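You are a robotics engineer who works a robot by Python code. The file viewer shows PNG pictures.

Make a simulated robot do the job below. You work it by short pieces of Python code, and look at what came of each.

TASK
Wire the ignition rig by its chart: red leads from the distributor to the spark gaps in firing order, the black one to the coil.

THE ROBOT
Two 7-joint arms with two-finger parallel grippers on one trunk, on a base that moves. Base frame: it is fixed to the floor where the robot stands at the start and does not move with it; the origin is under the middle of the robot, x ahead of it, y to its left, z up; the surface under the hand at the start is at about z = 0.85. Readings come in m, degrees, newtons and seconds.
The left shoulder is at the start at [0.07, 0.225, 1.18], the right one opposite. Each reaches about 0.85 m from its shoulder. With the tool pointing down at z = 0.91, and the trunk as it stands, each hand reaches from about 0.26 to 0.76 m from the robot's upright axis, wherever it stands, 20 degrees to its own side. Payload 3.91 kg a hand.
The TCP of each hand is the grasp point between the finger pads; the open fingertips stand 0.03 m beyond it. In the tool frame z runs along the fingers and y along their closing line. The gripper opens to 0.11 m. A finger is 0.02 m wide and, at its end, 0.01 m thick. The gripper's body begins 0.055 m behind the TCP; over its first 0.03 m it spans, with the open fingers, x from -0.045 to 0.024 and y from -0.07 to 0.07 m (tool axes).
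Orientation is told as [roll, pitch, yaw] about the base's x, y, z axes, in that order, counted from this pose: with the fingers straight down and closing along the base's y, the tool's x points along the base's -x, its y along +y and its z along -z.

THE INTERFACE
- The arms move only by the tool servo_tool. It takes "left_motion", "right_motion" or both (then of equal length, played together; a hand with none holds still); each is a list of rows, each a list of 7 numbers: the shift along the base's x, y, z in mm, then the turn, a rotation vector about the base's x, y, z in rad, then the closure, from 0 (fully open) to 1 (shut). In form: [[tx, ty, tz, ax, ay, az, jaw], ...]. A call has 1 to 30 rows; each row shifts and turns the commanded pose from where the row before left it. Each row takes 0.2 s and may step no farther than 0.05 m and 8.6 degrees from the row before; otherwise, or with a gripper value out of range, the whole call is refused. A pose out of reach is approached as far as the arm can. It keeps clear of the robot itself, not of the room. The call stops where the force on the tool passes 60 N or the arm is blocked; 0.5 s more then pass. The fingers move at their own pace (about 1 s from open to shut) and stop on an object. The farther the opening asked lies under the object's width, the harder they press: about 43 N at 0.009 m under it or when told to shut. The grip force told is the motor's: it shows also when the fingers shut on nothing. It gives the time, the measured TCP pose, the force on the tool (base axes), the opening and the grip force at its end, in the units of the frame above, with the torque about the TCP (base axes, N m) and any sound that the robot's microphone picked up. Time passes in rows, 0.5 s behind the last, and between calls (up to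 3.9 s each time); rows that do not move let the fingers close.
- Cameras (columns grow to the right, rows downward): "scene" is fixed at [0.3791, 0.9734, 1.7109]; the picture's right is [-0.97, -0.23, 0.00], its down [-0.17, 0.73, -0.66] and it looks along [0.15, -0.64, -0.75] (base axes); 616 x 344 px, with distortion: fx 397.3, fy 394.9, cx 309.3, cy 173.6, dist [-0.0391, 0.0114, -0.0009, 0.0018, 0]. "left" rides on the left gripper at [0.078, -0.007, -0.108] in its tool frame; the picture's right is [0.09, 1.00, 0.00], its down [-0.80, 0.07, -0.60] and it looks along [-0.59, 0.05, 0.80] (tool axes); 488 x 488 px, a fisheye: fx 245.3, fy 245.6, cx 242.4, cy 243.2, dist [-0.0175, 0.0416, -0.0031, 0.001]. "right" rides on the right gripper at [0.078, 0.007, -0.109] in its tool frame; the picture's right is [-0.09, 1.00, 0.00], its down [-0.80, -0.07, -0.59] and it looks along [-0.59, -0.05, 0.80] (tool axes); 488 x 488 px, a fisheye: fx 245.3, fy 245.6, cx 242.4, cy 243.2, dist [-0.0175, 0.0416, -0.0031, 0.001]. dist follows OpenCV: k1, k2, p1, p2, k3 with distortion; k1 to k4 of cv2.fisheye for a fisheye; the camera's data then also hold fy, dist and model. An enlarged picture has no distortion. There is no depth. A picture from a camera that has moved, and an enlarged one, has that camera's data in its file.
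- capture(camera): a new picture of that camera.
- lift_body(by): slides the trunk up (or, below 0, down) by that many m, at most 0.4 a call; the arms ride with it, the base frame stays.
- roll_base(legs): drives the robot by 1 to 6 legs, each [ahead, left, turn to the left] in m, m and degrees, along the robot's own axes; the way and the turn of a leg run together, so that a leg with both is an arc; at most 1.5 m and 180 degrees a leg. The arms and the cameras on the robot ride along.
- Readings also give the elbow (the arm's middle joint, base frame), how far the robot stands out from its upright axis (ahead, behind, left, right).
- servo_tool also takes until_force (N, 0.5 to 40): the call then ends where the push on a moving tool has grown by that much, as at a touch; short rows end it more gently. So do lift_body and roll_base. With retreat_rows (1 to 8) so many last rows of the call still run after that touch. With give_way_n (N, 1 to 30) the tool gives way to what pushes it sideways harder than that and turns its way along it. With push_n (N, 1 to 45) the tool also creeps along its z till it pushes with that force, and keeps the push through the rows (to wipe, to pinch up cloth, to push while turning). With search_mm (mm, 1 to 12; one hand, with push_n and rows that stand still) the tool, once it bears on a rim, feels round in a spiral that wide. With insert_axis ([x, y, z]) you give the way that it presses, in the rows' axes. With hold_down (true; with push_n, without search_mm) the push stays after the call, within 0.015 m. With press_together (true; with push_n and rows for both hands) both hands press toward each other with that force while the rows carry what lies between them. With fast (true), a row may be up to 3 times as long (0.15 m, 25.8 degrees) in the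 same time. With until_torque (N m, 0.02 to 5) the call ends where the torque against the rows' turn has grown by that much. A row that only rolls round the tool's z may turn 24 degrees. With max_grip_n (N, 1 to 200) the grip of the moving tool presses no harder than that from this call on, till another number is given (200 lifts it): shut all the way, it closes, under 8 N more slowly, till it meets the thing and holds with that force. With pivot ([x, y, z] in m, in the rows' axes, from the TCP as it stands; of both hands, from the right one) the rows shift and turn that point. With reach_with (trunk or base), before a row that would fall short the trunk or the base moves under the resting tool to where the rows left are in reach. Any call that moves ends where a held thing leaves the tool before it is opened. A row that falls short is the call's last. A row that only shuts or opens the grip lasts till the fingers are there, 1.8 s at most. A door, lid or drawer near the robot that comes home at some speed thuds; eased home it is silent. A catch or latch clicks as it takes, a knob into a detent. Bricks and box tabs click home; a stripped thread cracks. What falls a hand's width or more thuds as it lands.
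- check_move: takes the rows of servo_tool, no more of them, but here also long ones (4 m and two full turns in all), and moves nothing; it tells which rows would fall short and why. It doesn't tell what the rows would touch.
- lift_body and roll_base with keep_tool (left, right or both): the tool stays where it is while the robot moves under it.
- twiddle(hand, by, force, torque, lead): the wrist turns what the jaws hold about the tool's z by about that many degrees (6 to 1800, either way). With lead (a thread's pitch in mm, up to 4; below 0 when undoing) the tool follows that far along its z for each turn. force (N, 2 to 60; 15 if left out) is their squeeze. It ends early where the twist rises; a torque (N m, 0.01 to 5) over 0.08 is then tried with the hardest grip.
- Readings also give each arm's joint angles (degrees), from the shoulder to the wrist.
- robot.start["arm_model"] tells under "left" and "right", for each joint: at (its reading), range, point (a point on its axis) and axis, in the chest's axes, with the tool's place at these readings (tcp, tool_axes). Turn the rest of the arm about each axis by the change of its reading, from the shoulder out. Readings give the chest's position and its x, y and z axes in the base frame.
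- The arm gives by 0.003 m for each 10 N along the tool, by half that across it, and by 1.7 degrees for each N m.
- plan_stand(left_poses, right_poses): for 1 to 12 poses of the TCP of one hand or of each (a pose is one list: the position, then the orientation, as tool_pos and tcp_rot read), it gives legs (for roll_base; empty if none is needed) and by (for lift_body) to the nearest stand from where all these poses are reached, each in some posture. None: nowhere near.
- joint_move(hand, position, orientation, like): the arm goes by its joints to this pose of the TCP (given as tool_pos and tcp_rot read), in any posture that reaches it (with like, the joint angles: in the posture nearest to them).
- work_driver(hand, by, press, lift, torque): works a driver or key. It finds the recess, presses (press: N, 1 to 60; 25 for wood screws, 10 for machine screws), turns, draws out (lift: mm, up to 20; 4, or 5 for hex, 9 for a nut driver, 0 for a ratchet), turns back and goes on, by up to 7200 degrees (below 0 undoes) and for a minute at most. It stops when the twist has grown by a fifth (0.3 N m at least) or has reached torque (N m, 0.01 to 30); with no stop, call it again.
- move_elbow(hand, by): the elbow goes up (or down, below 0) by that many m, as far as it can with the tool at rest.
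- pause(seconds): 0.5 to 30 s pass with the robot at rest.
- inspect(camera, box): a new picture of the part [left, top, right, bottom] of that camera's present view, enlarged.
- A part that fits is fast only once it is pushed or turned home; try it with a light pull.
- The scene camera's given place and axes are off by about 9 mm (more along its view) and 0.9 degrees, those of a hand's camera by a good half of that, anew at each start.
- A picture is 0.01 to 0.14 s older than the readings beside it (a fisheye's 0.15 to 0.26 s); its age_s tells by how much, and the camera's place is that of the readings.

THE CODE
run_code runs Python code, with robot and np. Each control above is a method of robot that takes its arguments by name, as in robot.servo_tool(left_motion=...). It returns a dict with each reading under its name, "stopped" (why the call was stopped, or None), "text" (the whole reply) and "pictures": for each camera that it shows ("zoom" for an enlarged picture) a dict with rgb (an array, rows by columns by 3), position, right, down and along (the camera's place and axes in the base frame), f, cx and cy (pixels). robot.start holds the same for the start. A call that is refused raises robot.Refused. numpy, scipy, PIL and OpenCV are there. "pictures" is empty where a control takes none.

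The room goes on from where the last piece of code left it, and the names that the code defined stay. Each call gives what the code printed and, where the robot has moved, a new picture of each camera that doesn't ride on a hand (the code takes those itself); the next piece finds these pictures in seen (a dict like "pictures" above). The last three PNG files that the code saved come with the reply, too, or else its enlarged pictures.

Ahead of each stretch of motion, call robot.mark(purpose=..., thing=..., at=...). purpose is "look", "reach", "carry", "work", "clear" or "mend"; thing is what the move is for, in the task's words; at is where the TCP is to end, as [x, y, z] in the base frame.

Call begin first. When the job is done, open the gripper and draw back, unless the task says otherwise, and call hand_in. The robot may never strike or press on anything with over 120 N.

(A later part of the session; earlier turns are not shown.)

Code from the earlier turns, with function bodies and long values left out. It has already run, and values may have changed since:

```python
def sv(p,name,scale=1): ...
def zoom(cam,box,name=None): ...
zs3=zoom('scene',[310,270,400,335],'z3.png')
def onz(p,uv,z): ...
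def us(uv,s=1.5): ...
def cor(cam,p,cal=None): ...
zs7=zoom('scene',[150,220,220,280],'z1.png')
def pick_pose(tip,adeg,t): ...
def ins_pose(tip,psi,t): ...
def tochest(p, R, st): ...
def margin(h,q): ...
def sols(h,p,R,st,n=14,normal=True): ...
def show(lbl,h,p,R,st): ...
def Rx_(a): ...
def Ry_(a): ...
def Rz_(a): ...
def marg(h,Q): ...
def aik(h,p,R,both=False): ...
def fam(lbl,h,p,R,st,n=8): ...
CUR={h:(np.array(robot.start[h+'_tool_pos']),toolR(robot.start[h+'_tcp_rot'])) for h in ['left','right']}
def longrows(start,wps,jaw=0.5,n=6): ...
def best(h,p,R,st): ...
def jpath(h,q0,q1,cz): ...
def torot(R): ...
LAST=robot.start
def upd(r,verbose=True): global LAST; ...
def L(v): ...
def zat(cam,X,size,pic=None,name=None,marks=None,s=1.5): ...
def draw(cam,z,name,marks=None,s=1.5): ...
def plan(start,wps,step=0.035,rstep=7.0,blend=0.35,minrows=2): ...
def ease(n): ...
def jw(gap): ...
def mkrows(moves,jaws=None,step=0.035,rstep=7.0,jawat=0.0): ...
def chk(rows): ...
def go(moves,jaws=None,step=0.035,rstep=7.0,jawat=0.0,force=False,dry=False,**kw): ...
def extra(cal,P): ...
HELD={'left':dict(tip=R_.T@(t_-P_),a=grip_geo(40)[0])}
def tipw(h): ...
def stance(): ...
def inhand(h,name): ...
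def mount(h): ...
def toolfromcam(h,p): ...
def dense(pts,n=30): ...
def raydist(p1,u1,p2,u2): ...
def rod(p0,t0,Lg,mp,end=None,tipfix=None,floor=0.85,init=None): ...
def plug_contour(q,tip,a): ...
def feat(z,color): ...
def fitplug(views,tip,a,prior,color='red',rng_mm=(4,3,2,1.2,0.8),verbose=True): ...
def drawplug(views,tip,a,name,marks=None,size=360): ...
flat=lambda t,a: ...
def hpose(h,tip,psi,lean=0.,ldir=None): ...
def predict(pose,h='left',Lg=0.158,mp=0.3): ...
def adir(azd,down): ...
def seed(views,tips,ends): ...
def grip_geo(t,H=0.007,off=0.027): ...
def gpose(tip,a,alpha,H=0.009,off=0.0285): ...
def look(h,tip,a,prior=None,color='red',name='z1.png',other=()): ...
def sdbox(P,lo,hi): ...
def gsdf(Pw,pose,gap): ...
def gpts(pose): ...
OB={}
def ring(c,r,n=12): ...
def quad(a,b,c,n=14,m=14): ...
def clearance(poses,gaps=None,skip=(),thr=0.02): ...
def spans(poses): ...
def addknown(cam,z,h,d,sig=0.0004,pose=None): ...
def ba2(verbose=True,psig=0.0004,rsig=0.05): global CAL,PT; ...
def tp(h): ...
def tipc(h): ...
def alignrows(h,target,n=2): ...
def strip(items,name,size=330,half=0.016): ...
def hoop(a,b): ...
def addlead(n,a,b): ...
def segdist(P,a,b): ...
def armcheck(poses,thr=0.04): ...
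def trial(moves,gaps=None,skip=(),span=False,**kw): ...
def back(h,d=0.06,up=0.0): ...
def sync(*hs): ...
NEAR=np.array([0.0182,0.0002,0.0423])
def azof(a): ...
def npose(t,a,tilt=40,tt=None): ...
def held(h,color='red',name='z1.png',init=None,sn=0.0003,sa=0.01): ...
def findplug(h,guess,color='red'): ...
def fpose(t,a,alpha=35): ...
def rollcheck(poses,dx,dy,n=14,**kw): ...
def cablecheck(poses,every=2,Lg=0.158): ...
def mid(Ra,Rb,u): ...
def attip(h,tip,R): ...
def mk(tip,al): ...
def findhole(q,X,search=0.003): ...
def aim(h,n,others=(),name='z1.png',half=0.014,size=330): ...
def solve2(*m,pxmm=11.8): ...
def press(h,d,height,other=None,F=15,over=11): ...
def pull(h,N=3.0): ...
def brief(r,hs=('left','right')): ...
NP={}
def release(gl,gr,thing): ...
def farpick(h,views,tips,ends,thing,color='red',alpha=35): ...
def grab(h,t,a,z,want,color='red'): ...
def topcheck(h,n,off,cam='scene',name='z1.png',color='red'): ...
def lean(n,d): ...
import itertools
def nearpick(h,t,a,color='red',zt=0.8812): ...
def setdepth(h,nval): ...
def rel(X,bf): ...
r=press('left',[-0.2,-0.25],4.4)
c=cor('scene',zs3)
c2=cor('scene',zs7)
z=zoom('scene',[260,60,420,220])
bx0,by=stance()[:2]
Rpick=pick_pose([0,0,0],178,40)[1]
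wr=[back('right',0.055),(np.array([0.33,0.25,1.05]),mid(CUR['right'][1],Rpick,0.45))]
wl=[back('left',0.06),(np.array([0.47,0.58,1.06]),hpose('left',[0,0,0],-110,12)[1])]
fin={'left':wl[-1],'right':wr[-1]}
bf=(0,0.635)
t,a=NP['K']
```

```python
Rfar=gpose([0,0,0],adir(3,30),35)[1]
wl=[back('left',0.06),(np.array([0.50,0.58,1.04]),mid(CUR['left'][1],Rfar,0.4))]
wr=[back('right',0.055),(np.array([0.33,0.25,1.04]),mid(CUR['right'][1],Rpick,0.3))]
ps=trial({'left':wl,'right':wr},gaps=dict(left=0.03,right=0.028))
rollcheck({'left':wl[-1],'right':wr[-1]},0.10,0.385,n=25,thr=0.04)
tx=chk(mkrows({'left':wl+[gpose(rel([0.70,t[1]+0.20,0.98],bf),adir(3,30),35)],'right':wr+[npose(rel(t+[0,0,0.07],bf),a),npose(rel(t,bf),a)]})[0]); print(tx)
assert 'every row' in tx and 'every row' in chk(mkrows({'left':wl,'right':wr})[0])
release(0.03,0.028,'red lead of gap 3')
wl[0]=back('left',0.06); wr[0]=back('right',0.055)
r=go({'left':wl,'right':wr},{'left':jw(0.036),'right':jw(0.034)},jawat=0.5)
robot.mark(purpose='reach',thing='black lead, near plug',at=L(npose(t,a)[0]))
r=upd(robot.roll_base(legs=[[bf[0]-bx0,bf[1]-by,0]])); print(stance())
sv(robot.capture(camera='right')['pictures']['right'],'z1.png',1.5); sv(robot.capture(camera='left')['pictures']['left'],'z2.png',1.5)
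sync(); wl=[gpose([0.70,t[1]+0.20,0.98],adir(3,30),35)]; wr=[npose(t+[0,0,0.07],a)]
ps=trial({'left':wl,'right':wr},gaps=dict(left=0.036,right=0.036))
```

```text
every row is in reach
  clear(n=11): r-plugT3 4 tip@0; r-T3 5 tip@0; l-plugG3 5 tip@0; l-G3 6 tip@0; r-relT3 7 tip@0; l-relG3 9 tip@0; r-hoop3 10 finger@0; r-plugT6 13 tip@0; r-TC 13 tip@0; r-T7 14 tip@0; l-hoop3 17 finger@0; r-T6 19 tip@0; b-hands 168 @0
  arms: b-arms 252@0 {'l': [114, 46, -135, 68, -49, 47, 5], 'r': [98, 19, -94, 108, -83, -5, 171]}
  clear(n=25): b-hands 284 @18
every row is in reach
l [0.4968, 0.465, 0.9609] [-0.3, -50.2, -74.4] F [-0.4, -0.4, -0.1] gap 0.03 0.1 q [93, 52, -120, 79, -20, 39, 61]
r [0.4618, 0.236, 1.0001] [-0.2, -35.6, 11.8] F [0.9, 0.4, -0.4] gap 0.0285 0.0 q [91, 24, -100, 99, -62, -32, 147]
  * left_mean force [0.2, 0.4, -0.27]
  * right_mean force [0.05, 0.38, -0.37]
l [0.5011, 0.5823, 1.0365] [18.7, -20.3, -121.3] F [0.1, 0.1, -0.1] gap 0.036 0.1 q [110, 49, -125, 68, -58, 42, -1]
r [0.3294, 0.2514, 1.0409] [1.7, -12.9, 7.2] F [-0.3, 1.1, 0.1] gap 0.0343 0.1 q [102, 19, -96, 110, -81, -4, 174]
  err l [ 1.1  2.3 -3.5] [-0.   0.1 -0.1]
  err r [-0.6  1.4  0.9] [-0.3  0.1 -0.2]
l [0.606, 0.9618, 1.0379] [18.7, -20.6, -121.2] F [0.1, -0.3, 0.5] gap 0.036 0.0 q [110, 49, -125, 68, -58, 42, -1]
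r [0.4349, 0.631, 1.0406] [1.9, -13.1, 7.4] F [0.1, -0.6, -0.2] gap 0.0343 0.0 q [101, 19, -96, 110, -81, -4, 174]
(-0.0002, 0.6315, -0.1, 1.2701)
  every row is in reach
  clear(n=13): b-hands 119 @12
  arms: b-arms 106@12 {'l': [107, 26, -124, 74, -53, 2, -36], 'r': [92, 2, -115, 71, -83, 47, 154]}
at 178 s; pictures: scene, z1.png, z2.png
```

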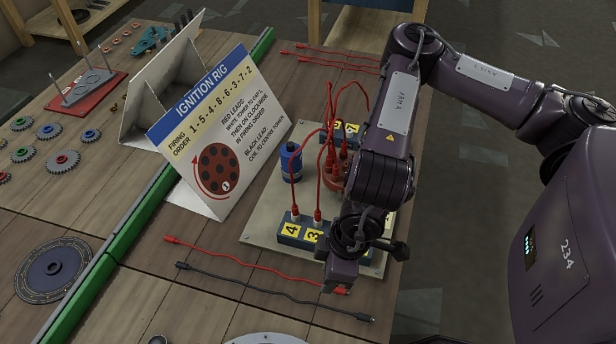

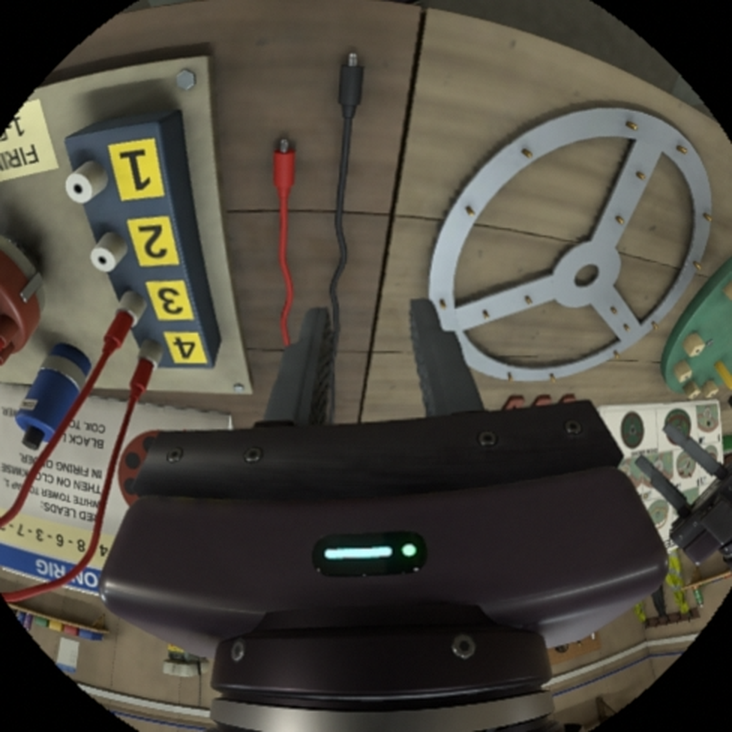

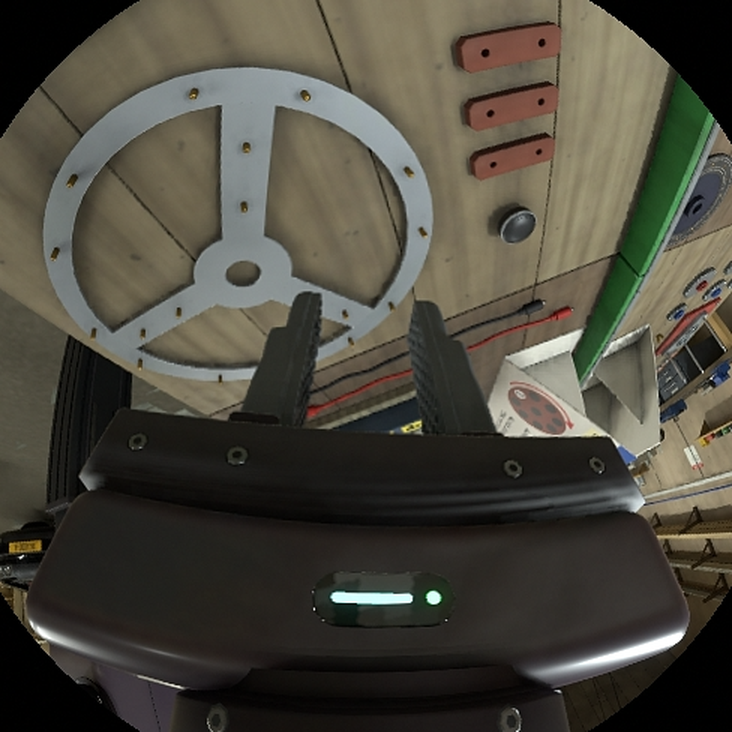

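```python
r=go({'left':wl,'right':wr})
t,a,z=look('right',t,a,flat,color='black'); sv(z,'z2.png',1.5)
```

```text
l [0.672, 0.8218, 1.0156] [0.2, 25.0, -177.1] F [-0.1, -0.4, -0.6] gap 0.036 0.0 q [109, 27, -125, 78, -53, 1, -34]
r [0.3751, 0.6218, 0.9498] [0.1, 39.9, -2.4] F [-0.4, -0.5, 0.2] gap 0.0343 0.0 q [96, 5, -120, 79, -74, 50, 162]
  err l [ 1.9 -0.6 -0.6] [-0.2 -0.  -0.2]
  err r [ 1.2 -0.4  0.6] [ 0.1 -0.1 -0.3]
fit n 35 rms 0.76 tip [0.3347 0.6267 0.8582] az 177.6 down -0.0
  in tool: tip [-27.7   3.   96.3] a [ 0.768 -0.002  0.641] | by cam: tip [-27.8   3.4  95.1] alpha 50.2
at 181 s; pictures: scene, z1.png, z2.png
```

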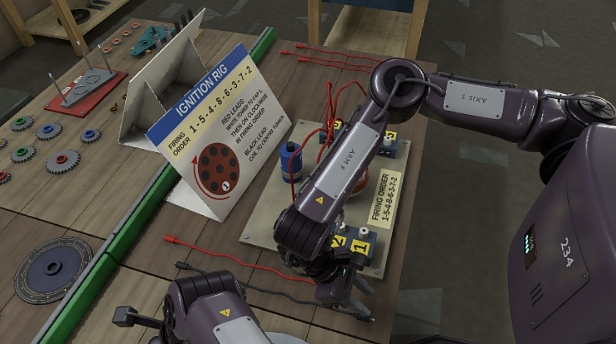

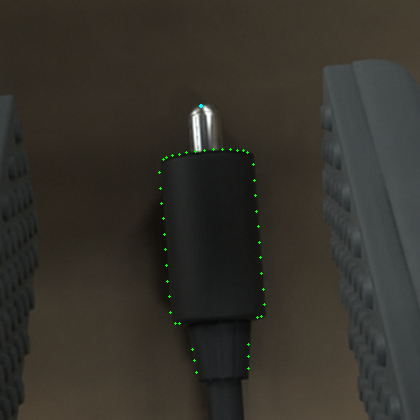

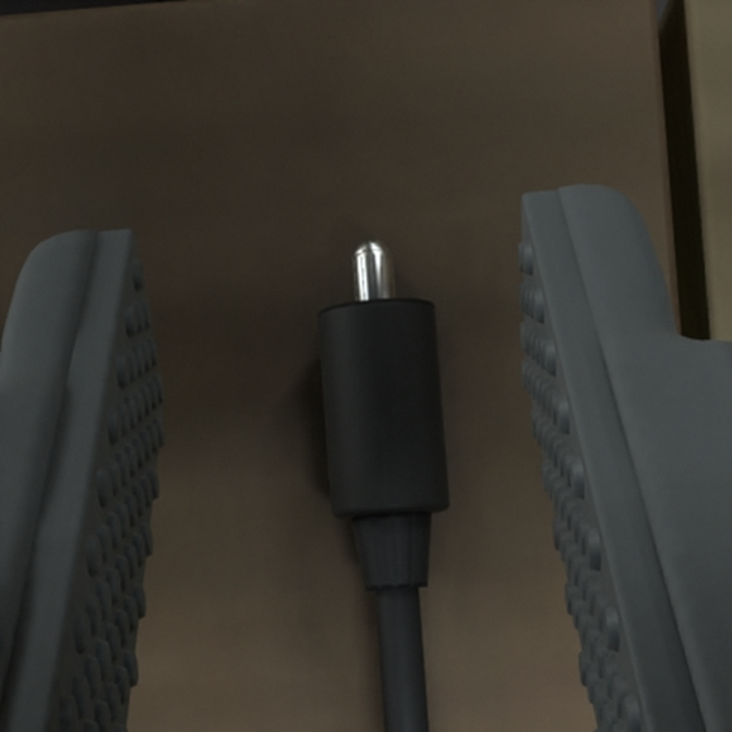

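```python
t,a,z=nearpick('right',t,a,'black'); sv(z,'z2.png',1.5)
```

```text
dz by camera -70.0 by reading -68.6
r [0.3752, 0.6249, 0.8805] [0.1, 39.9, -2.4] F [0.0, 0.9, -0.4] gap 0.0343 0.0 q [88, 0, -124, 70, -71, 47, 158]
  err r [-0.6  0.1  0.9] [ 0.1 -0.1 -0.1]
fit n 40 rms 1.42 tip [0.335  0.6262 0.8582] az 177.2 down -0.1
  in tool: tip [16.6 -0.4 42.9] a [0.768 0.006 0.64 ] | by cam: tip [17.4 -0.1 42.2] alpha 50.2
at 182 s; pictures: scene, z1.png, z2.png
```

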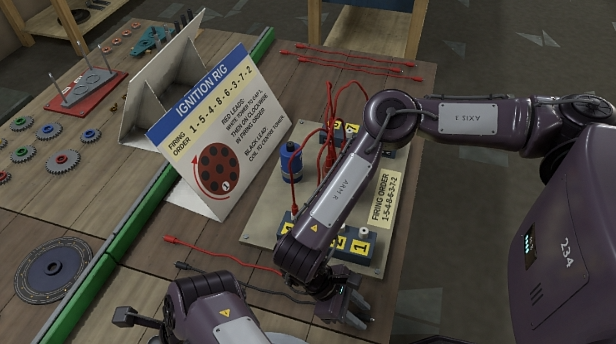

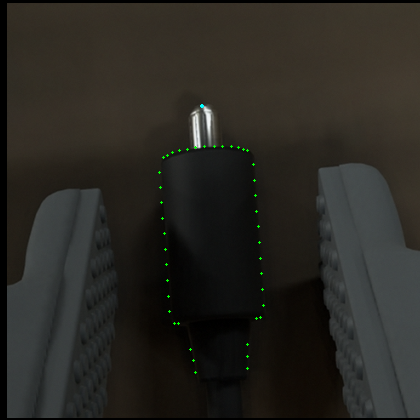

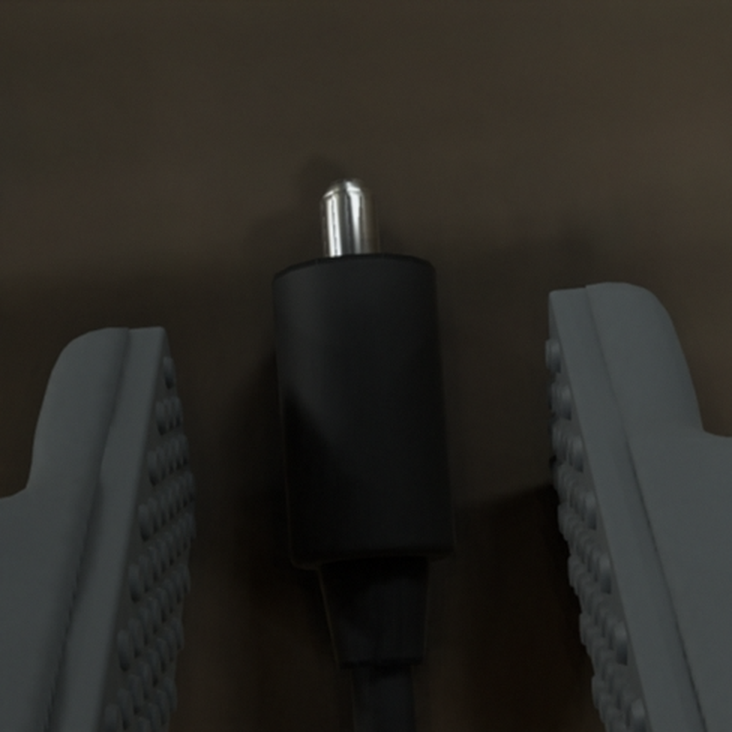

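```python
P,R=toolfromcam('right',z); tt=R.T@(t-P)
grab('right',t,a,z,NEAR+[0.0003,0,0.0003],'black')
sync(); p0,R0_=CUR['right']; yl=t[1]
wr=[(p0+[0.0,0,0.04],R0_),hpose('right',[0.352,yl-0.0,0.953],33,15,-1)]; predict(wr[-1],'right')
wl=[gpose([0.70,yl-0.012,0.854+0.10],adir(-1,30),35)]
ps=trial({'left':wl,'right':wr})
```

```text
before: tip [17.4 -0.1 42.2] trim [ 1.  -0.3 -0. ]
r [0.3769, 0.6239, 0.8794] [0.1, 40.0, -1.9] F [1.0, 0.0, 1.8] gap 0.0145 43.1 q [88, 0, -125, 69, -71, 48, 158]
right held: tip [17.9  0.3 44.9] alpha 50.6 side 0.0
   -> free tip [0.712 0.62  0.852] down 41 top 1.049
  every row is in reach
  clear(n=16): r-table -1 @0; b-hands 107 @2
  arms: b-arms 98@3 {'l': [94, -3, -111, 49, -62, -3, -36], 'r': [93, 41, -109, 140, -48, -41, 145]}
at 183 s; pictures: scene, z1.png
```

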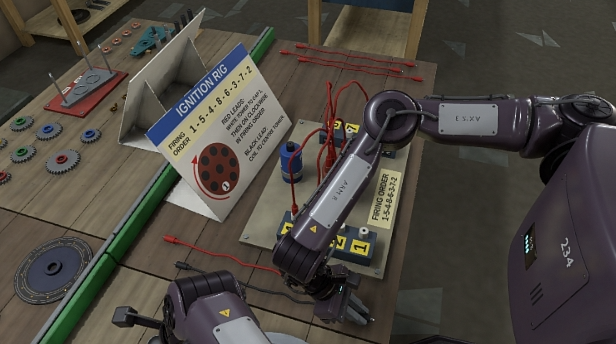

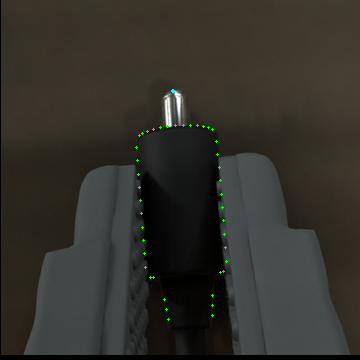

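```python
HELD['right']['a']=mk([0,0,0],50.1)['a']; setdepth('right',-20.2)
wr=[(p0+[0.0,0,0.04],R0_),hpose('right',[0.352,yl-0.0,0.953],33,15,-1)]
robot.mark(purpose='carry',thing='black lead',at=L(wr[-1][0]))
r=go({'left':wl,'right':wr})
d2,d1=findplug('left',np.array([0.715,yl-0.012,0.865]))
```

```text
held tip [19.   0.3 42.2]
l [0.6716, 0.6179, 0.9927] [-0.1, 24.8, 179.5] F [0.0, -0.4, 0.0] gap 0.036 0.0 q [101, -4, -121, 55, -58, 4, -26]
r [0.3473, 0.6145, 0.9958] [11.0, -37.4, 25.7] F [0.7, 0.5, -0.3] gap 0.0145 43.4 q [105, 36, -120, 142, -42, -40, 150]
  err l [1.6 3.1 2.5] [0.1 0.2 0.5]
  err r [ 0.7 -0.3 -1.7] [ 0.5 -0.1  0.3]
at 187 s; pictures: scene, z2.png, z3.png
```

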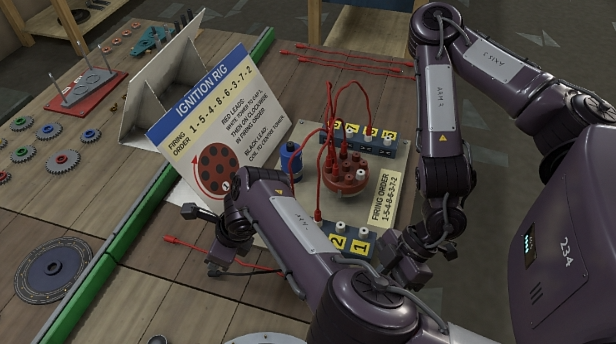

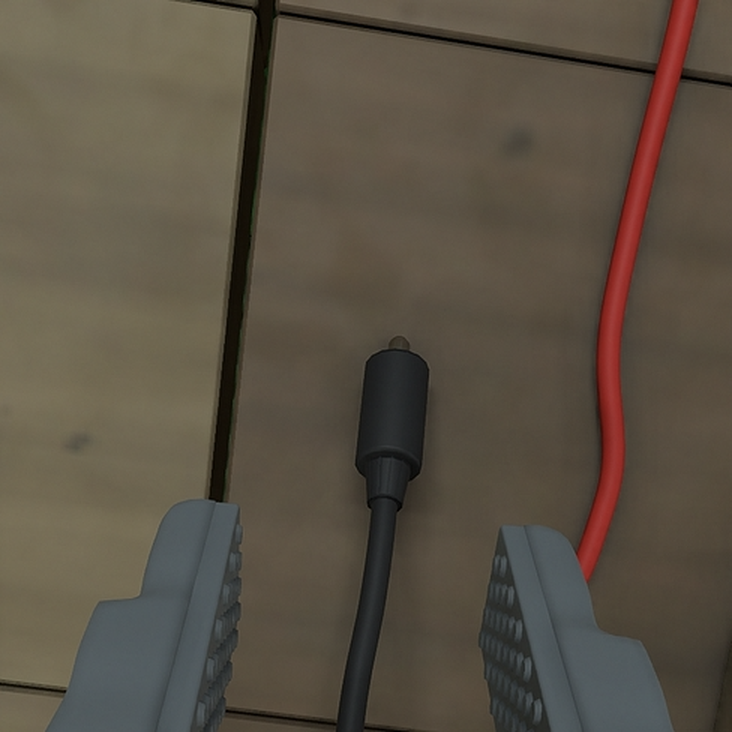

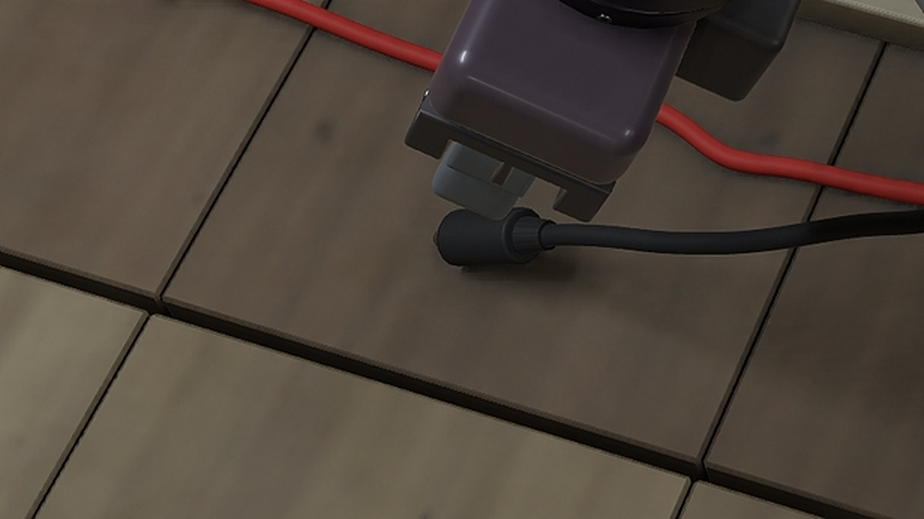

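```python
v=[cor('scene',d1),cor('left',d2)]
t,a=seed(v,[(436,238),(399,340)],[(548,235),(383,505)]); print(t,a); t,a=fitplug(v,t,a,lambda t,a:[0.],'black'); drawplug(v,t,a,'z2.png')
assert 0.848<t[2]<0.857
t,a,z=farpick('left',v,[(436,238),(399,340)],[(548,235),(383,505)],'black lead, far plug','black')
```

```text
[0.73209637 0.60640452 0.85438892] [ 0.86452523 -0.04075195 -0.50093453]
fit n 58 rms 0.89 tip [0.7327 0.607  0.854 ] az -3.3 down 35.4
fit n 58 rms 0.89 tip [0.7327 0.607  0.854 ] az -3.3 down 35.4
  every row is in reach
  clear(n=6): l-table 11 @5; b-hands 192 @0
  arms: b-arms 88@4 {'l': [85, -18, -147, 26, -39, 28, -22]}
l [0.7089, 0.61, 0.8926] [0.6, 19.5, 176.8] F [0.7, -0.8, -0.2] gap 0.036 0.0 q [63, -13, -33, 21, -31, -59, -122]
  err l [ 3.2  1.2 -0.7] [-0.6  0.1 -0.1]
fit n 43 rms 0.65 tip [0.7324 0.6051 0.852 ] az -3.4 down 29.4
  in tool: tip [ 8.8  3.1 46.2] a [ 0.657 -0.005  0.754] | by cam: tip [11.3  2.6 46.6] alpha 41.0
at 192 s; pictures: scene, z2.png, z1.png
```

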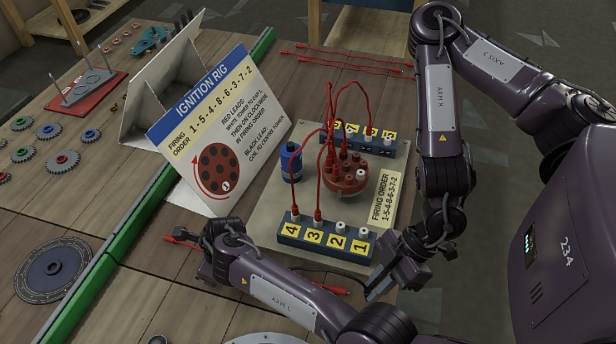

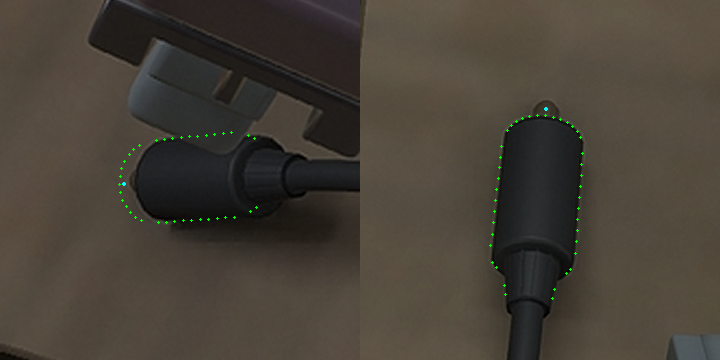

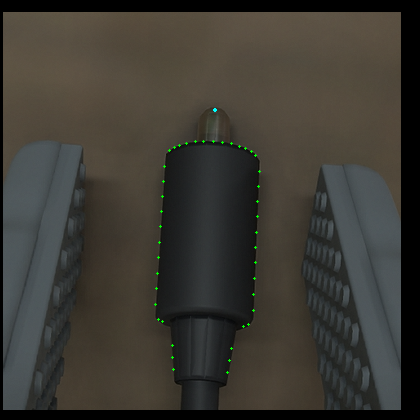

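```python
sync(); p,R=fpose(t,a,36)
r=go({'left':[(p,R)]},step=0.022)
t,a,z=look('left',t,a,color='black',name='z2.png')
grab('left',t,a,z,grip_geo(54,0.009,0.0292)[1]+[0,0.0003,0],'black')
```

```text
l [0.705, 0.6069, 0.8887] [0.1, 24.2, 176.7] F [0.1, 0.3, 0.4] gap 0.036 0.1 q [57, -9, -40, 33, -31, -59, -117]
  err l [ 3.2 -0.3  0.2] [-0.1  0.4  0.1]
fit n 43 rms 0.63 tip [0.7342 0.6051 0.8525] az -3.4 down 27.9
  in tool: tip [11.8  0.1 45. ] a [0.614 0.    0.789] | by cam: tip [13.4  0.  47. ] alpha 37.6
  before: tip [13.4  0.  47. ] trim [ 1.1  0.2 -0.6]
l [0.7052, 0.6075, 0.8894] [0.1, 24.2, 176.7] F [-0.1, 0.3, 0.3] gap 0.014 43.1 q [58, -9, -40, 32, -31, -59, -118]
left held: tip [11.4  0.4 44.6] alpha 37.6 side 0.0
at 195 s; pictures: scene, z2.png, z1.png
```

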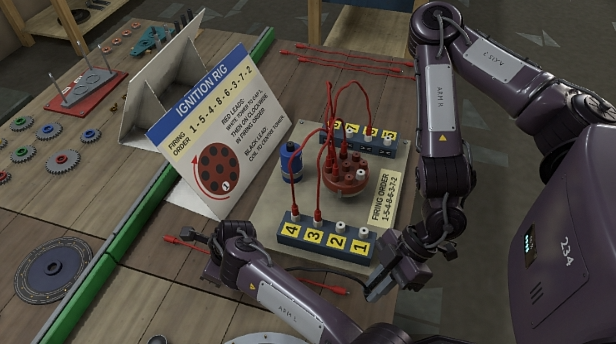

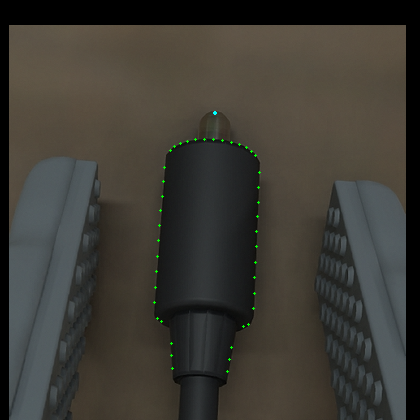

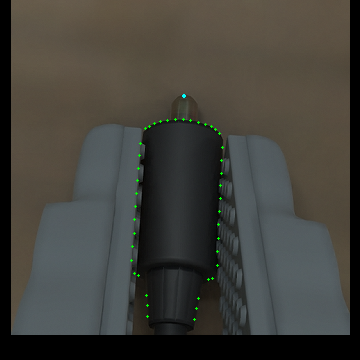

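```python
HELD['left']=mk([11.9,0.4,45.2],37.4)
for cz in [1.27,1.33]:
  for by_ in [0.34,0.40,0.46,0.52]:
    st=(0,by_,0,cz)
    print(cz,by_,'L',[int(best('left',*hpose('left',PT['CO']+[0,0,dz],psi),st)[0]) for psi in(-75,-90,-105) for dz in(-0.01,0.07)],'R',[int(best('right',*hpose('right',PT['TC']+[0,0,dz],psi),st)[0]) for psi in(-10,5,20) for dz in(-0.01,0.09)])
for psi in(-60,-75,-90,-105):
    print(psi,end=''); clearance({'left':[hpose('left',PT['CO']+[0,0,z_],psi) for z_ in(-0.01,0.01,0.05)]},gaps=dict(left=0.03),skip=('CO','coil'),thr=0.04)
for psi in(-10,0,10,20):
    print(psi,end=''); clearance({'right':[hpose('right',PT['TC']+[0,0,z_],psi) for z_ in(-0.01,0.01,0.05)]},gaps=dict(right=0.026),skip=('TC',),thr=0.025)
```

```text
1.27 0.34 L [41, 40, 35, 35, 25, 25] R [17, 15, 16, 9, 12, 7]
1.27 0.4 L [31, 32, 25, 26, 16, 18] R [15, 8, 10, 4, 9, 3]
1.27 0.46 L [20, 20, 13, 15, 5, 7] R [11, 3, 6, 1, 10, 2]
1.27 0.52 L [6, 7, 0, 2, -1, -1] R [7, 1, 7, 1, 12, 4]
1.33 0.34 L [40, 39, 33, 35, 22, 25] R [23, 13, 23, 13, 18, 10]
1.33 0.4 L [30, 31, 23, 25, 13, 17] R [21, 11, 16, 8, 15, 7]
1.33 0.46 L [18, 20, 11, 14, -1, 5] R [18, 7, 13, 4, 16, 6]
1.33 0.52 L [3, 6, -1, 0, -1, -1] R [13, 5, 13, 5, 18, 7]
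-60  clear(n=3): l-hoop4 -15 cam@2; l-hoop3 6 cam@1; l-hoop8 9 body@0; l-hoop6 26 body@0; b-hands 184 @0
-75  clear(n=3): l-hoop4 -4 cam@1; l-hoop3 20 body@1; l-hoop8 25 body@0; l-hoop6 37 body@0; b-hands 206 @0
-90  clear(n=3): l-hoop4 24 body@2; l-hoop8 35 body@0; l-hoop3 39 body@1; b-hands 238 @0
-105  clear(n=3): l-hoop4 39 body@1; b-hands 252 @0
-10  clear(n=3): r-T7 11 tip@0; r-plugT3 12 tip@0; r-plugT4 12 tip@0; r-hoop3 14 tip@2; r-T5 14 tip@0; r-relT3 15 tip@1; r-relT4 16 tip@1; r-hoop4 17 tip@1; r-T4 17 tip@0; r-T2 19 finger@0; r-T3 19 tip@0; r-T1 21 finger@0; r-plugT8 21 tip@0; b-hands 272 @1
0  clear(n=3): r-plugT3 11 tip@0; r-plugT4 12 tip@0; r-T7 12 tip@0; r-hoop3 13 tip@2; r-T5 14 tip@0; r-relT3 15 tip@1; r-relT4 15 tip@1; r-T3 16 tip@0; r-hoop4 17 tip@1; r-T1 19 finger@0; r-T4 20 tip@0; r-T2 20 finger@0; r-plugT6 23 tip@0; b-hands 284 @1
10  clear(n=3): r-plugT3 12 tip@0; r-hoop3 13 tip@2; r-plugT4 13 tip@0; r-T5 14 tip@0; r-T3 14 tip@0; r-T7 14 tip@0; r-relT3 15 finger@0; r-relT4 17 tip@1; r-T1 18 finger@0; r-hoop4 18 tip@1; r-plugT6 19 tip@0; r-T2 21 finger@0; r-T4 22 tip@0; r-relT6 22 tip@1; r-hoop6 24 tip@1; b-hands 286 @0
20  clear(n=3): r-hoop3 10 finger@2; r-relT3 11 finger@0; r-plugT3 11 finger@0; r-T3 12 tip@0; r-T5 14 tip@0; r-plugT6 15 tip@0; r-T7 16 tip@0; r-plugT4 16 tip@0; r-T1 16 tip@0; r-relT6 19 tip@1; r-relT4 19 tip@1; r-hoop6 20 tip@1; r-hoop4 21 tip@1; r-T2 23 finger@0; r-T6 24 tip@0; b-hands 289 @0
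at 195 s; pictures: none, as the robot has not moved
```

```python
sync(); bx0,by=stance()[:2]; bf=(-0.015,0.33)
pl,Rl=CUR['left']; tl=pl+Rl@HELD['left']['tip']
fl=hpose('left',rel(PT['CO']+[0.015,0.01,0.065],bf),-97); fr=hpose('right',rel(PT['TC']+[-0.035,0,0.055],bf),0)
wl=[attip('left',tl+[-0.02,0,0.05],mid(Rl,fl[1],0.1)),fl]
wr=[hpose('right',[0.39,by-0.02,0.985],20,6,0),fr]
ps=trial({'left':wl,'right':wr},span=True); cablecheck(ps)
fin={'left':fl,'right':fr}; dx=bf[0]-bx0; dy=bf[1]-by
rp={h:[(fin[h][0]+np.array([dx,dy,0])*u,fin[h][1]) for u in np.linspace(0,1,25)] for h in fin}; clearance(rp,thr=0.04); cablecheck(rp)
print(chk(mkrows({'left':wl+[hpose('left',rel(PT['CO']-[0,0,0.02],bf),-95)],'right':wr+[hpose('right',rel(PT['TC']-[0,0,0.02],bf),0)]})[0]))
dn={'left':[hpose('left',PT['CO']+[0.015*u,0.01*u,-0.01+0.075*u],-95) for u in np.linspace(1,0,6)],'right':[hpose('right',PT['TC']+[-0.035*u,0,-0.01+0.065*u],0) for u in np.linspace(1,0,6)]}; cablecheck(dn,1)
```

```text
right hand would fall short: row 7, 8, 9, 10, 11, 12, 13, 14, 15, 16 (row 7: joint 5, 7 at its end (1 is at the shoulder); short by 0.004 m and 2.0 degrees; another posture of the arm reaches the last pose; with reach_with the robot looks for a place from which the rows are in reach)
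  clear(n=18): l-table 5 @0; b-hands 156 @17
  arms: b-arms 54@14 {'l': [72, -23, 50, 34, -61, -108, -34], 'r': [78, 37, -84, 133, -84, -58, 172]}
  span [0.35 0.32 0.3  0.28 0.26 0.24 0.23 0.22 0.21]
  cable: left 5@2
  clear(n=25): l-hoop4 18 body@18; r-hoop4 39 tip@19; b-hands 156 @1
  cable: left 14@0
left hand would fall short: row 17 (row 17: the arm would meet the robot's body; short by 0.018 m and 1.0 degrees; another posture of the arm reaches the last pose; with reach_with the robot looks for a place from which the rows are in reach)
right hand would fall short: row 6, 7, 8, 9, 10, 11 (row 6: joint 5, 7 at its end (1 is at the shoulder); short by 0.007 m and 3.0 degrees; another posture of the arm reaches the last pose; with reach_with the robot looks for a place from which the rows are in reach)
  cable: hoop3 17@5; left 12@5
at 195 s; pictures: scene
```

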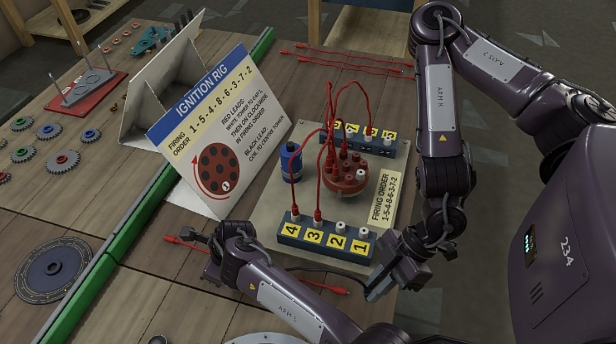

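```python
res=[]
for bfy,psiR,zR in itertools.product([0.30,0.36],[8,15,22],[0.04]):
  for wy,wu in [(0.0,0.1),(0.08,0.5),(0.14,0.6)]:
    bf=(-0.015,bfy)
    fl=hpose('left',rel(PT['CO']+[0.015,0.01,0.065],bf),-95); fr=hpose('right',rel(PT['TC']+[-0.025,0,zR],bf),psiR+4)
    wl=[attip('left',tl+[-0.02,0,0.05],mid(Rl,fl[1],0.1))]+([attip('left',[0.63,by+wy,0.98],mid(Rl,fl[1],wu))] if wy else [])+[fl]
    wr=[fr]
    t1=chk(mkrows({'left':wl,'right':wr})[0])
    t2=chk(mkrows({'left':wl+[hpose('left',rel(PT['CO']-[0,0,0.015],bf),-95)],'right':wr+[hpose('right',rel(PT['TC']-[0,0,0.015],bf),psiR)]})[0])
    sh=lambda s:' | '.join(l[:5]+l[l.find('('):][:62] if 'short' in l else 'ok' for l in s.split('\n'))
    print(bfy,psiR,wy,'::',sh(t1),'::',sh(t2))
```

```text
0.3 8 0.0 :: left (row 16: joint 4, 5 at its end (1 is at the shoulder); short b | right(row 13: joint 5, 7 at its end (1 is at the shoulder); short b :: left (row 16: joint 4, 5 at its end (1 is at the shoulder); short b | right(row 10: joint 5, 7 at its end (1 is at the shoulder); short b
0.3 8 0.08 :: right(row 13: joint 5, 7 at its end (1 is at the shoulder); short b :: right(row 10: joint 5, 7 at its end (1 is at the shoulder); short b
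0.3 8 0.14 :: right(row 13: joint 5, 7 at its end (1 is at the shoulder); short b :: right(row 10: joint 5, 7 at its end (1 is at the shoulder); short b
0.3 15 0.0 :: left (row 16: joint 4, 5 at its end (1 is at the shoulder); short b :: left (row 16: joint 4, 5 at its end (1 is at the shoulder); short b
0.3 15 0.08 :: ok :: ok
0.3 15 0.14 :: ok :: ok
0.3 22 0.0 :: left (row 16: joint 4, 5 at its end (1 is at the shoulder); short b :: left (row 16: joint 4, 5 at its end (1 is at the shoulder); short b
0.3 22 0.08 :: ok :: ok
0.3 22 0.14 :: ok :: ok
0.36 8 0.0 :: ok :: ok
0.36 8 0.08 :: ok :: ok
0.36 8 0.14 :: ok :: ok
0.36 15 0.0 :: ok :: ok
0.36 15 0.08 :: ok :: ok
0.36 15 0.14 :: ok :: ok
0.36 22 0.0 :: ok :: ok
0.36 22 0.08 :: ok :: ok
0.36 22 0.14 :: ok :: ok
at 195 s; pictures: scene
```

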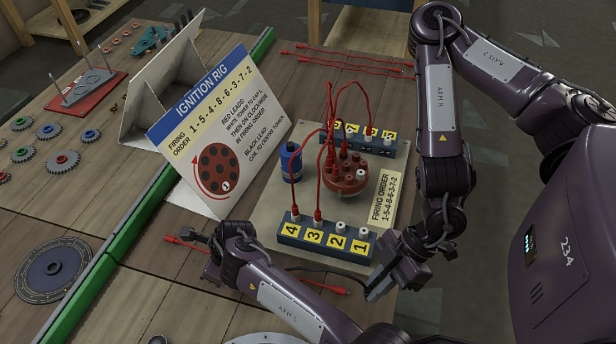

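```python
bf=(-0.015,0.35); psiR=12
fl=hpose('left',rel(PT['CO']+[0.02,0.01,0.065],bf),-95); fr=hpose('right',rel(PT['TC']+[-0.03,0,0.042],bf),psiR+4)
wl=[attip('left',tl+[-0.02,0,0.05],mid(Rl,fl[1],0.1)),attip('left',[0.63,by+0.07,0.985],mid(Rl,fl[1],0.5)),fl]; wr=[fr]
ps=trial({'left':wl,'right':wr},span=True); cablecheck(ps)
robot.mark(purpose='carry',thing='black lead to the centre tower and the coil',at=L(hpose('right',PT['TC'],psiR)[0]))
r=go({'left':wl,'right':wr})
sync(); dx=bf[0]-bx0; dy=bf[1]-by
rp={h:[(CUR[h][0]+np.array([dx,dy,0])*u,CUR[h][1]) for u in np.linspace(0,1,25)] for h in CUR}; clearance(rp,thr=0.04); cablecheck(rp)
for h in CUR:
    e=np.array(LAST[h+'_elbow']); w=CUR[h][0]-CUR[h][1][:,2]*0.19
    print(h,e,np.round(w,3),[round(min(segdist(OB[k][0],e+np.array([dx,dy,0])*u,w+np.array([dx,dy,0])*u).min() for u in np.linspace(0,1,20))-0.05,3) for k in OB if k[:4]=='hoop'])
zoom('scene',[150,100,450,344],'z1.png');
```

```text
every row is in reach
  clear(n=18): l-table 5 @0; b-hands 166 @17
  arms: b-arms 70@9 {'l': [75, -23, 1, 28, 84, -115, -156], 'r': [93, 43, -100, 137, -68, -53, 160]}
  span [0.35 0.32 0.28 0.25 0.22 0.21 0.21 0.2  0.21]
  cable: left 2@4
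l [0.652, 0.5834, 1.1033] [0.0, -37.4, -94.9] F [-0.4, -0.6, -0.7] gap 0.014 42.7 q [98, -2, -99, 28, -72, 45, 35]
r [0.431, 0.5583, 1.0512] [-0.4, -50.2, 16.2] F [-0.7, 0.2, -0.5] gap 0.0144 42.8 q [107, 38, -112, 140, -65, -50, 170]
  err l [1.7 1.  0.5] [0.  0.  0.1]
  err r [1.2 0.9 1.3] [-0.2 -0.2 -0.1]
  clear(n=25): l-hoop4 22 body@18; r-hoop4 28 tip@19; r-hoop3 36 tip@24; b-hands 166 @1
  cable: left 14@24
left [0.3704 0.8282 1.3105] [0.661 0.698 1.256] [np.float64(0.199), np.float64(0.093), np.float64(0.219), np.float64(0.127)]
right [0.3132 0.2401 1.336 ] [0.291 0.519 1.172] [np.float64(0.193), np.float64(0.171), np.float64(0.156), np.float64(0.168)]
at 201 s; pictures: scene, z1.png
```

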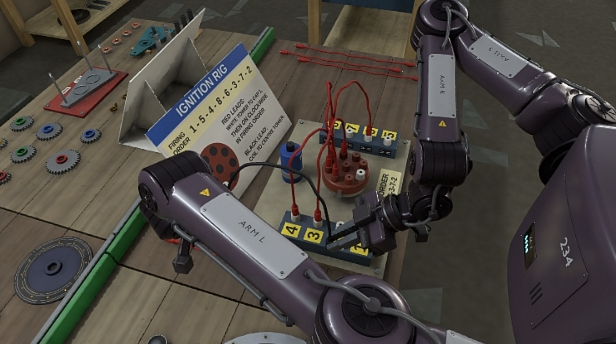

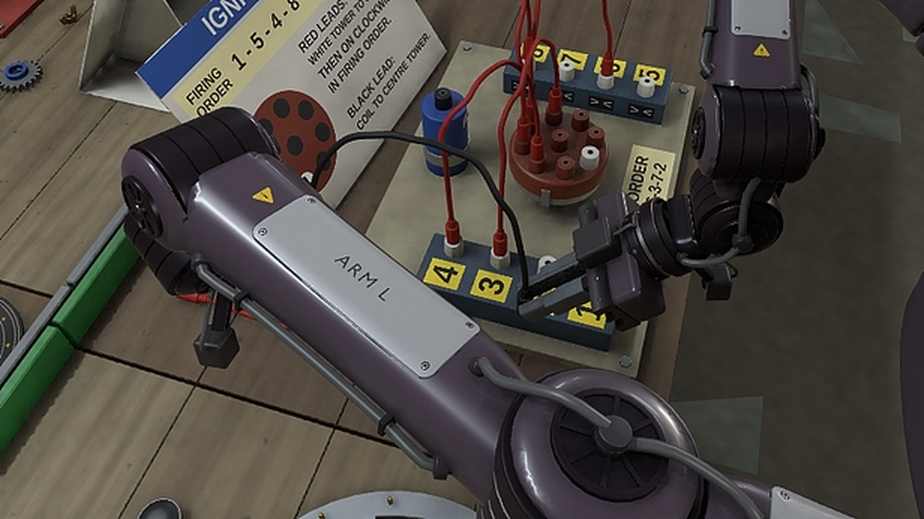

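```python
r=upd(robot.roll_base(legs=[[dx,dy,0]])); print(stance())
sync()
wl=[hpose('left',PT['CO']+[0.006,0.003,0.035],-95),hpose('left',PT['CO']+[0,0,0.008],-95)]
wr=[hpose('right',PT['TC']+[-0.012,0.0,0.028],psiR+2),hpose('right',PT['TC']+[0,0,0.008],psiR)]
ps=trial({'left':wl,'right':wr},span=True,step=0.02); cablecheck(ps)
zoom('scene',[230,60,430,240],'z1.png');
sv(robot.capture(camera='right')['pictures']['right'],'z2.png',1.5)
```

```text
l [0.6365, 0.3015, 1.1034] [0.0, -37.1, -94.9] F [1.0, -0.6, 0.8] gap 0.014 43.0 q [98, -2, -99, 28, -72, 45, 35]
r [0.4149, 0.2759, 1.0512] [0.2, -50.1, 15.9] F [0.4, 0.0, -0.8] gap 0.0144 43.1 q [107, 37, -112, 140, -65, -50, 170]
(-0.0128, 0.3531, 0.1, 1.2683)
  every row is in reach
  clear(n=6): r-plugT3 18 tip@5; b-hands 110 @5
  arms: b-arms 202@5 {'l': [91, 1, -96, 36, -65, 37, 39], 'r': [94, 40, -108, 130, -58, -56, 156]}
  span [0.2  0.18 0.16]
  cable: hoop3 22@5; left 12@5
at 203 s; pictures: scene, z1.png, z2.png
```

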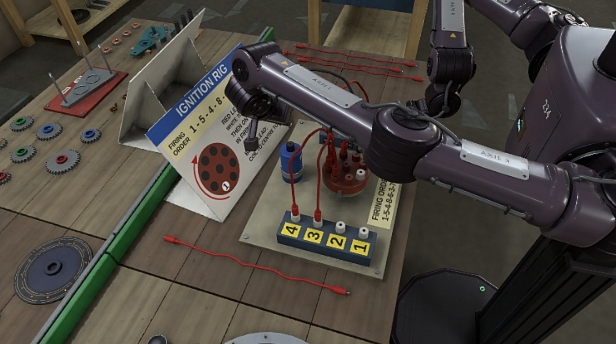

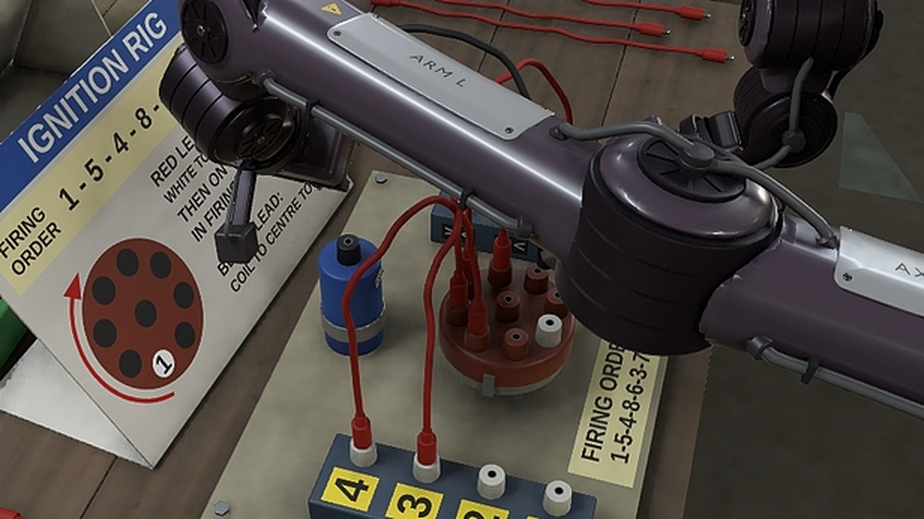

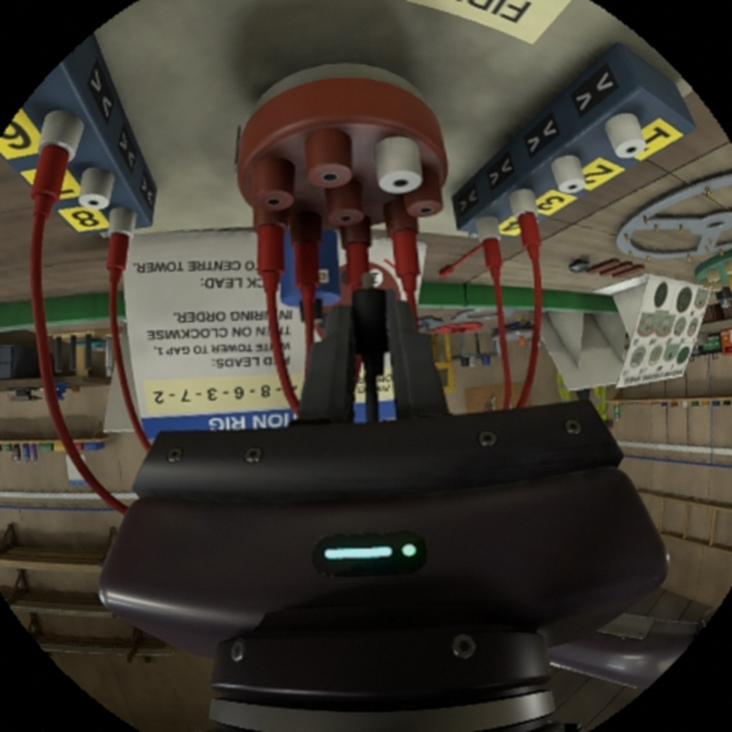

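```python
r=go({'left':wl,'right':wr},step=0.02)
oR=aim('right','TC',('left','scene'),'z1.png'); oL=aim('left','CO',('right','scene'),'z2.png')
```

```text
l [0.6162, 0.2903, 1.0458] [0.1, -37.6, -95.0] F [0.4, -0.3, 0.2] gap 0.014 43.5 q [91, 5, -92, 43, -66, 32, 40]
r [0.4428, 0.2786, 1.0139] [0.1, -50.2, 12.2] F [0.7, 0.8, -0.2] gap 0.0144 42.9 q [98, 38, -113, 132, -58, -56, 161]
  err l [ 0.7 -0.5 -0. ] [-0.2 -0.1  0.1]
  err r [-1.9  1.4 -2. ] [ 0.1 -0.1  0.3]
right pin-TC (mm): [-0.7  0.8  7.4] score 0.91 shift of socket [-0.1 -0.4 -0.5] tilt [-0.   0.1]
left pin-CO (mm): [-1.6 -0.3  8.5] score 0.87 shift of socket [ 2.  -0.4  0.6] tilt [ 0.2 -0. ]
at 205 s; pictures: scene, z1.png, z2.png
```

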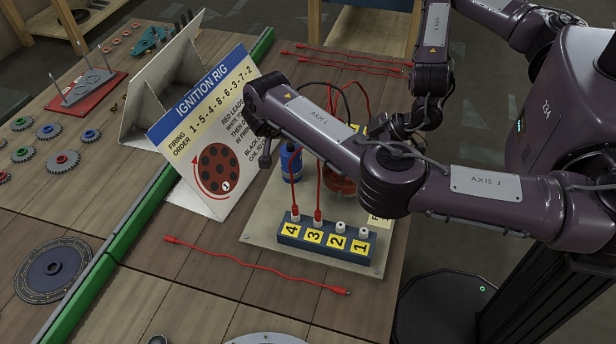

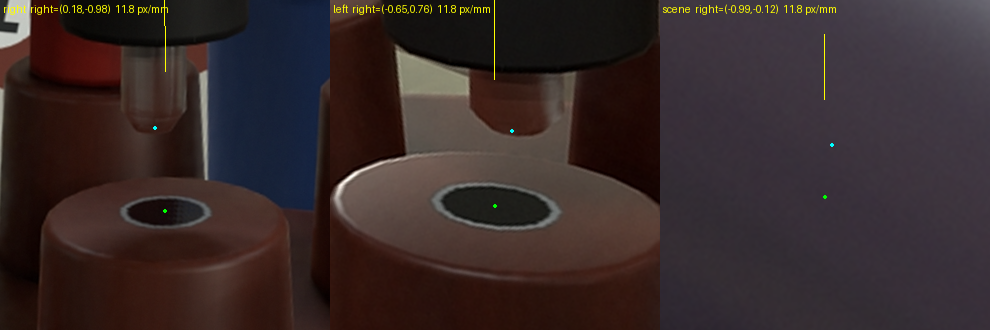

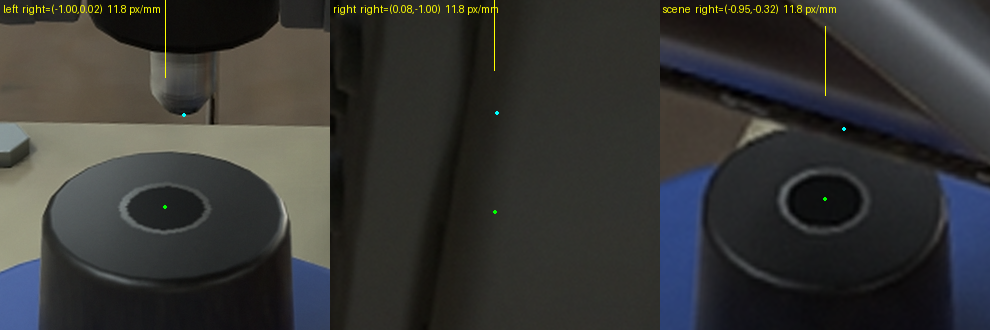

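```python
robot.mark(purpose='work',thing='black lead into the centre tower',at=L(CUR['right'][0]-[0,0,0.017]))
r=press('right',[-0.85,0.92],7.0,other=('left',[1.6,0.3,-4.5]))
if 'snap' in str(r.get('heard')): pull('right')
strip([('right',PT['TC']+[0,0,.004],{}),('left',PT['TC']+[0,0,.004],{})],'z1.png')
oL=aim('left','CO',('right','scene'),'z2.png')
```

```text
STOPPED: stopped in row 14 (right hand): the force on the tool changed by as much as
r [0.4438, 0.2782, 0.9977] [0.1, -50.8, 12.3] F [-0.1, 0.9, 0.2] gap 0.0144 43.1 q [94, 40, -113, 131, -51, -59, 152]
  * heard snap
  moved [  1.3  -0.2 -17.4] expected down 17.3
STOPPED: stopped in row 5 (right hand): the force on the tool changed by as much as 
r [0.4441, 0.2783, 0.9979] [0.1, -50.2, 12.3] F [-1.4, -0.7, 0.5] gap 0.0144 42.9 q [94, 40, -112, 131, -52, -59, 153]
  moved [-0.2  0.7 -0.5]
left pin-CO (mm): [ 1.  -2.   5.1] score 0.81 shift of socket [-0.2  0.3 -0.5] tilt [ 0.2 -0.1]
at 210 s; pictures: scene, z1.png, z2.png
```

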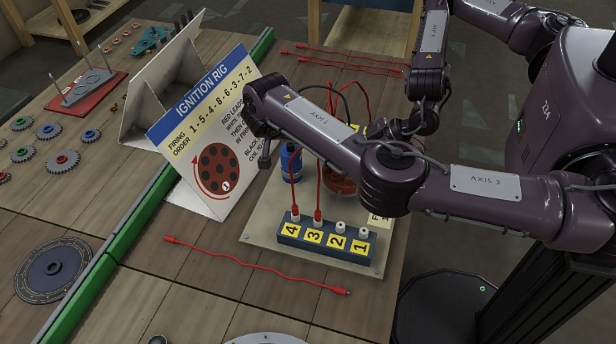

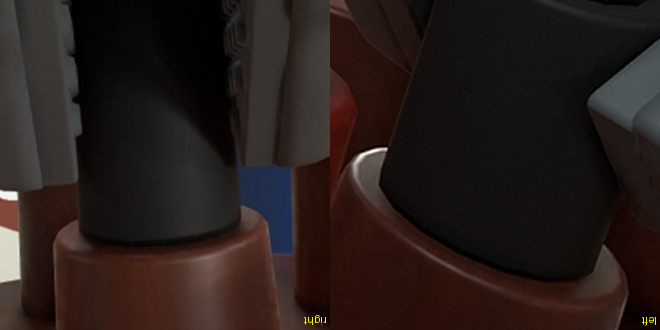

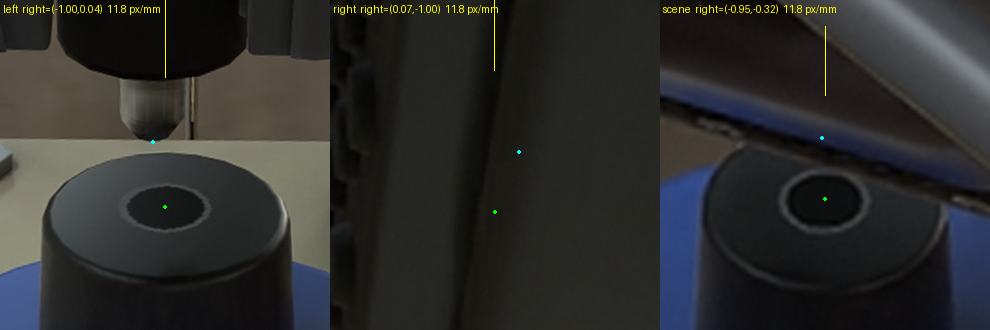

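```python
print(LAST['left_tool_pos'],LAST['left_tcp_rot'])
robot.mark(purpose='work',thing='black lead into the coil',at=L(CUR['left'][0]-[0,0,0.015]))
r=press('left',[1.1,-1.0],5.3)
if 'snap' in str(r.get('heard')): pull('left')
strip([('left',PT['CO']+[0,0,.004],{}),('scene',PT['CO']+[0,0,.004],{})],'z1.png')
```

```text
[0.6177, 0.2919, 1.0419] [0.1, -37.6, -94.9]
STOPPED: stopped in row 14 (left hand): the force on the tool changed by as much as 
l [0.6177, 0.294, 1.0273] [-0.1, -37.9, -95.3] F [-0.2, -1.0, 1.9] gap 0.014 43.0 q [89, 4, -93, 41, -64, 33, 39]
  * heard snap
  moved [  0.    0.5 -15. ] expected down 15.6
STOPPED: stopped in row 4 (left hand): the force on the tool changed by as much as w
l [0.6176, 0.2939, 1.0273] [0.1, -37.8, -95.1] F [0.4, -1.2, -1.7] gap 0.014 42.6 q [89, 4, -93, 42, -64, 33, 39]
  moved [0.1 0.9 1.1]
at 215 s; pictures: scene, z1.png
```

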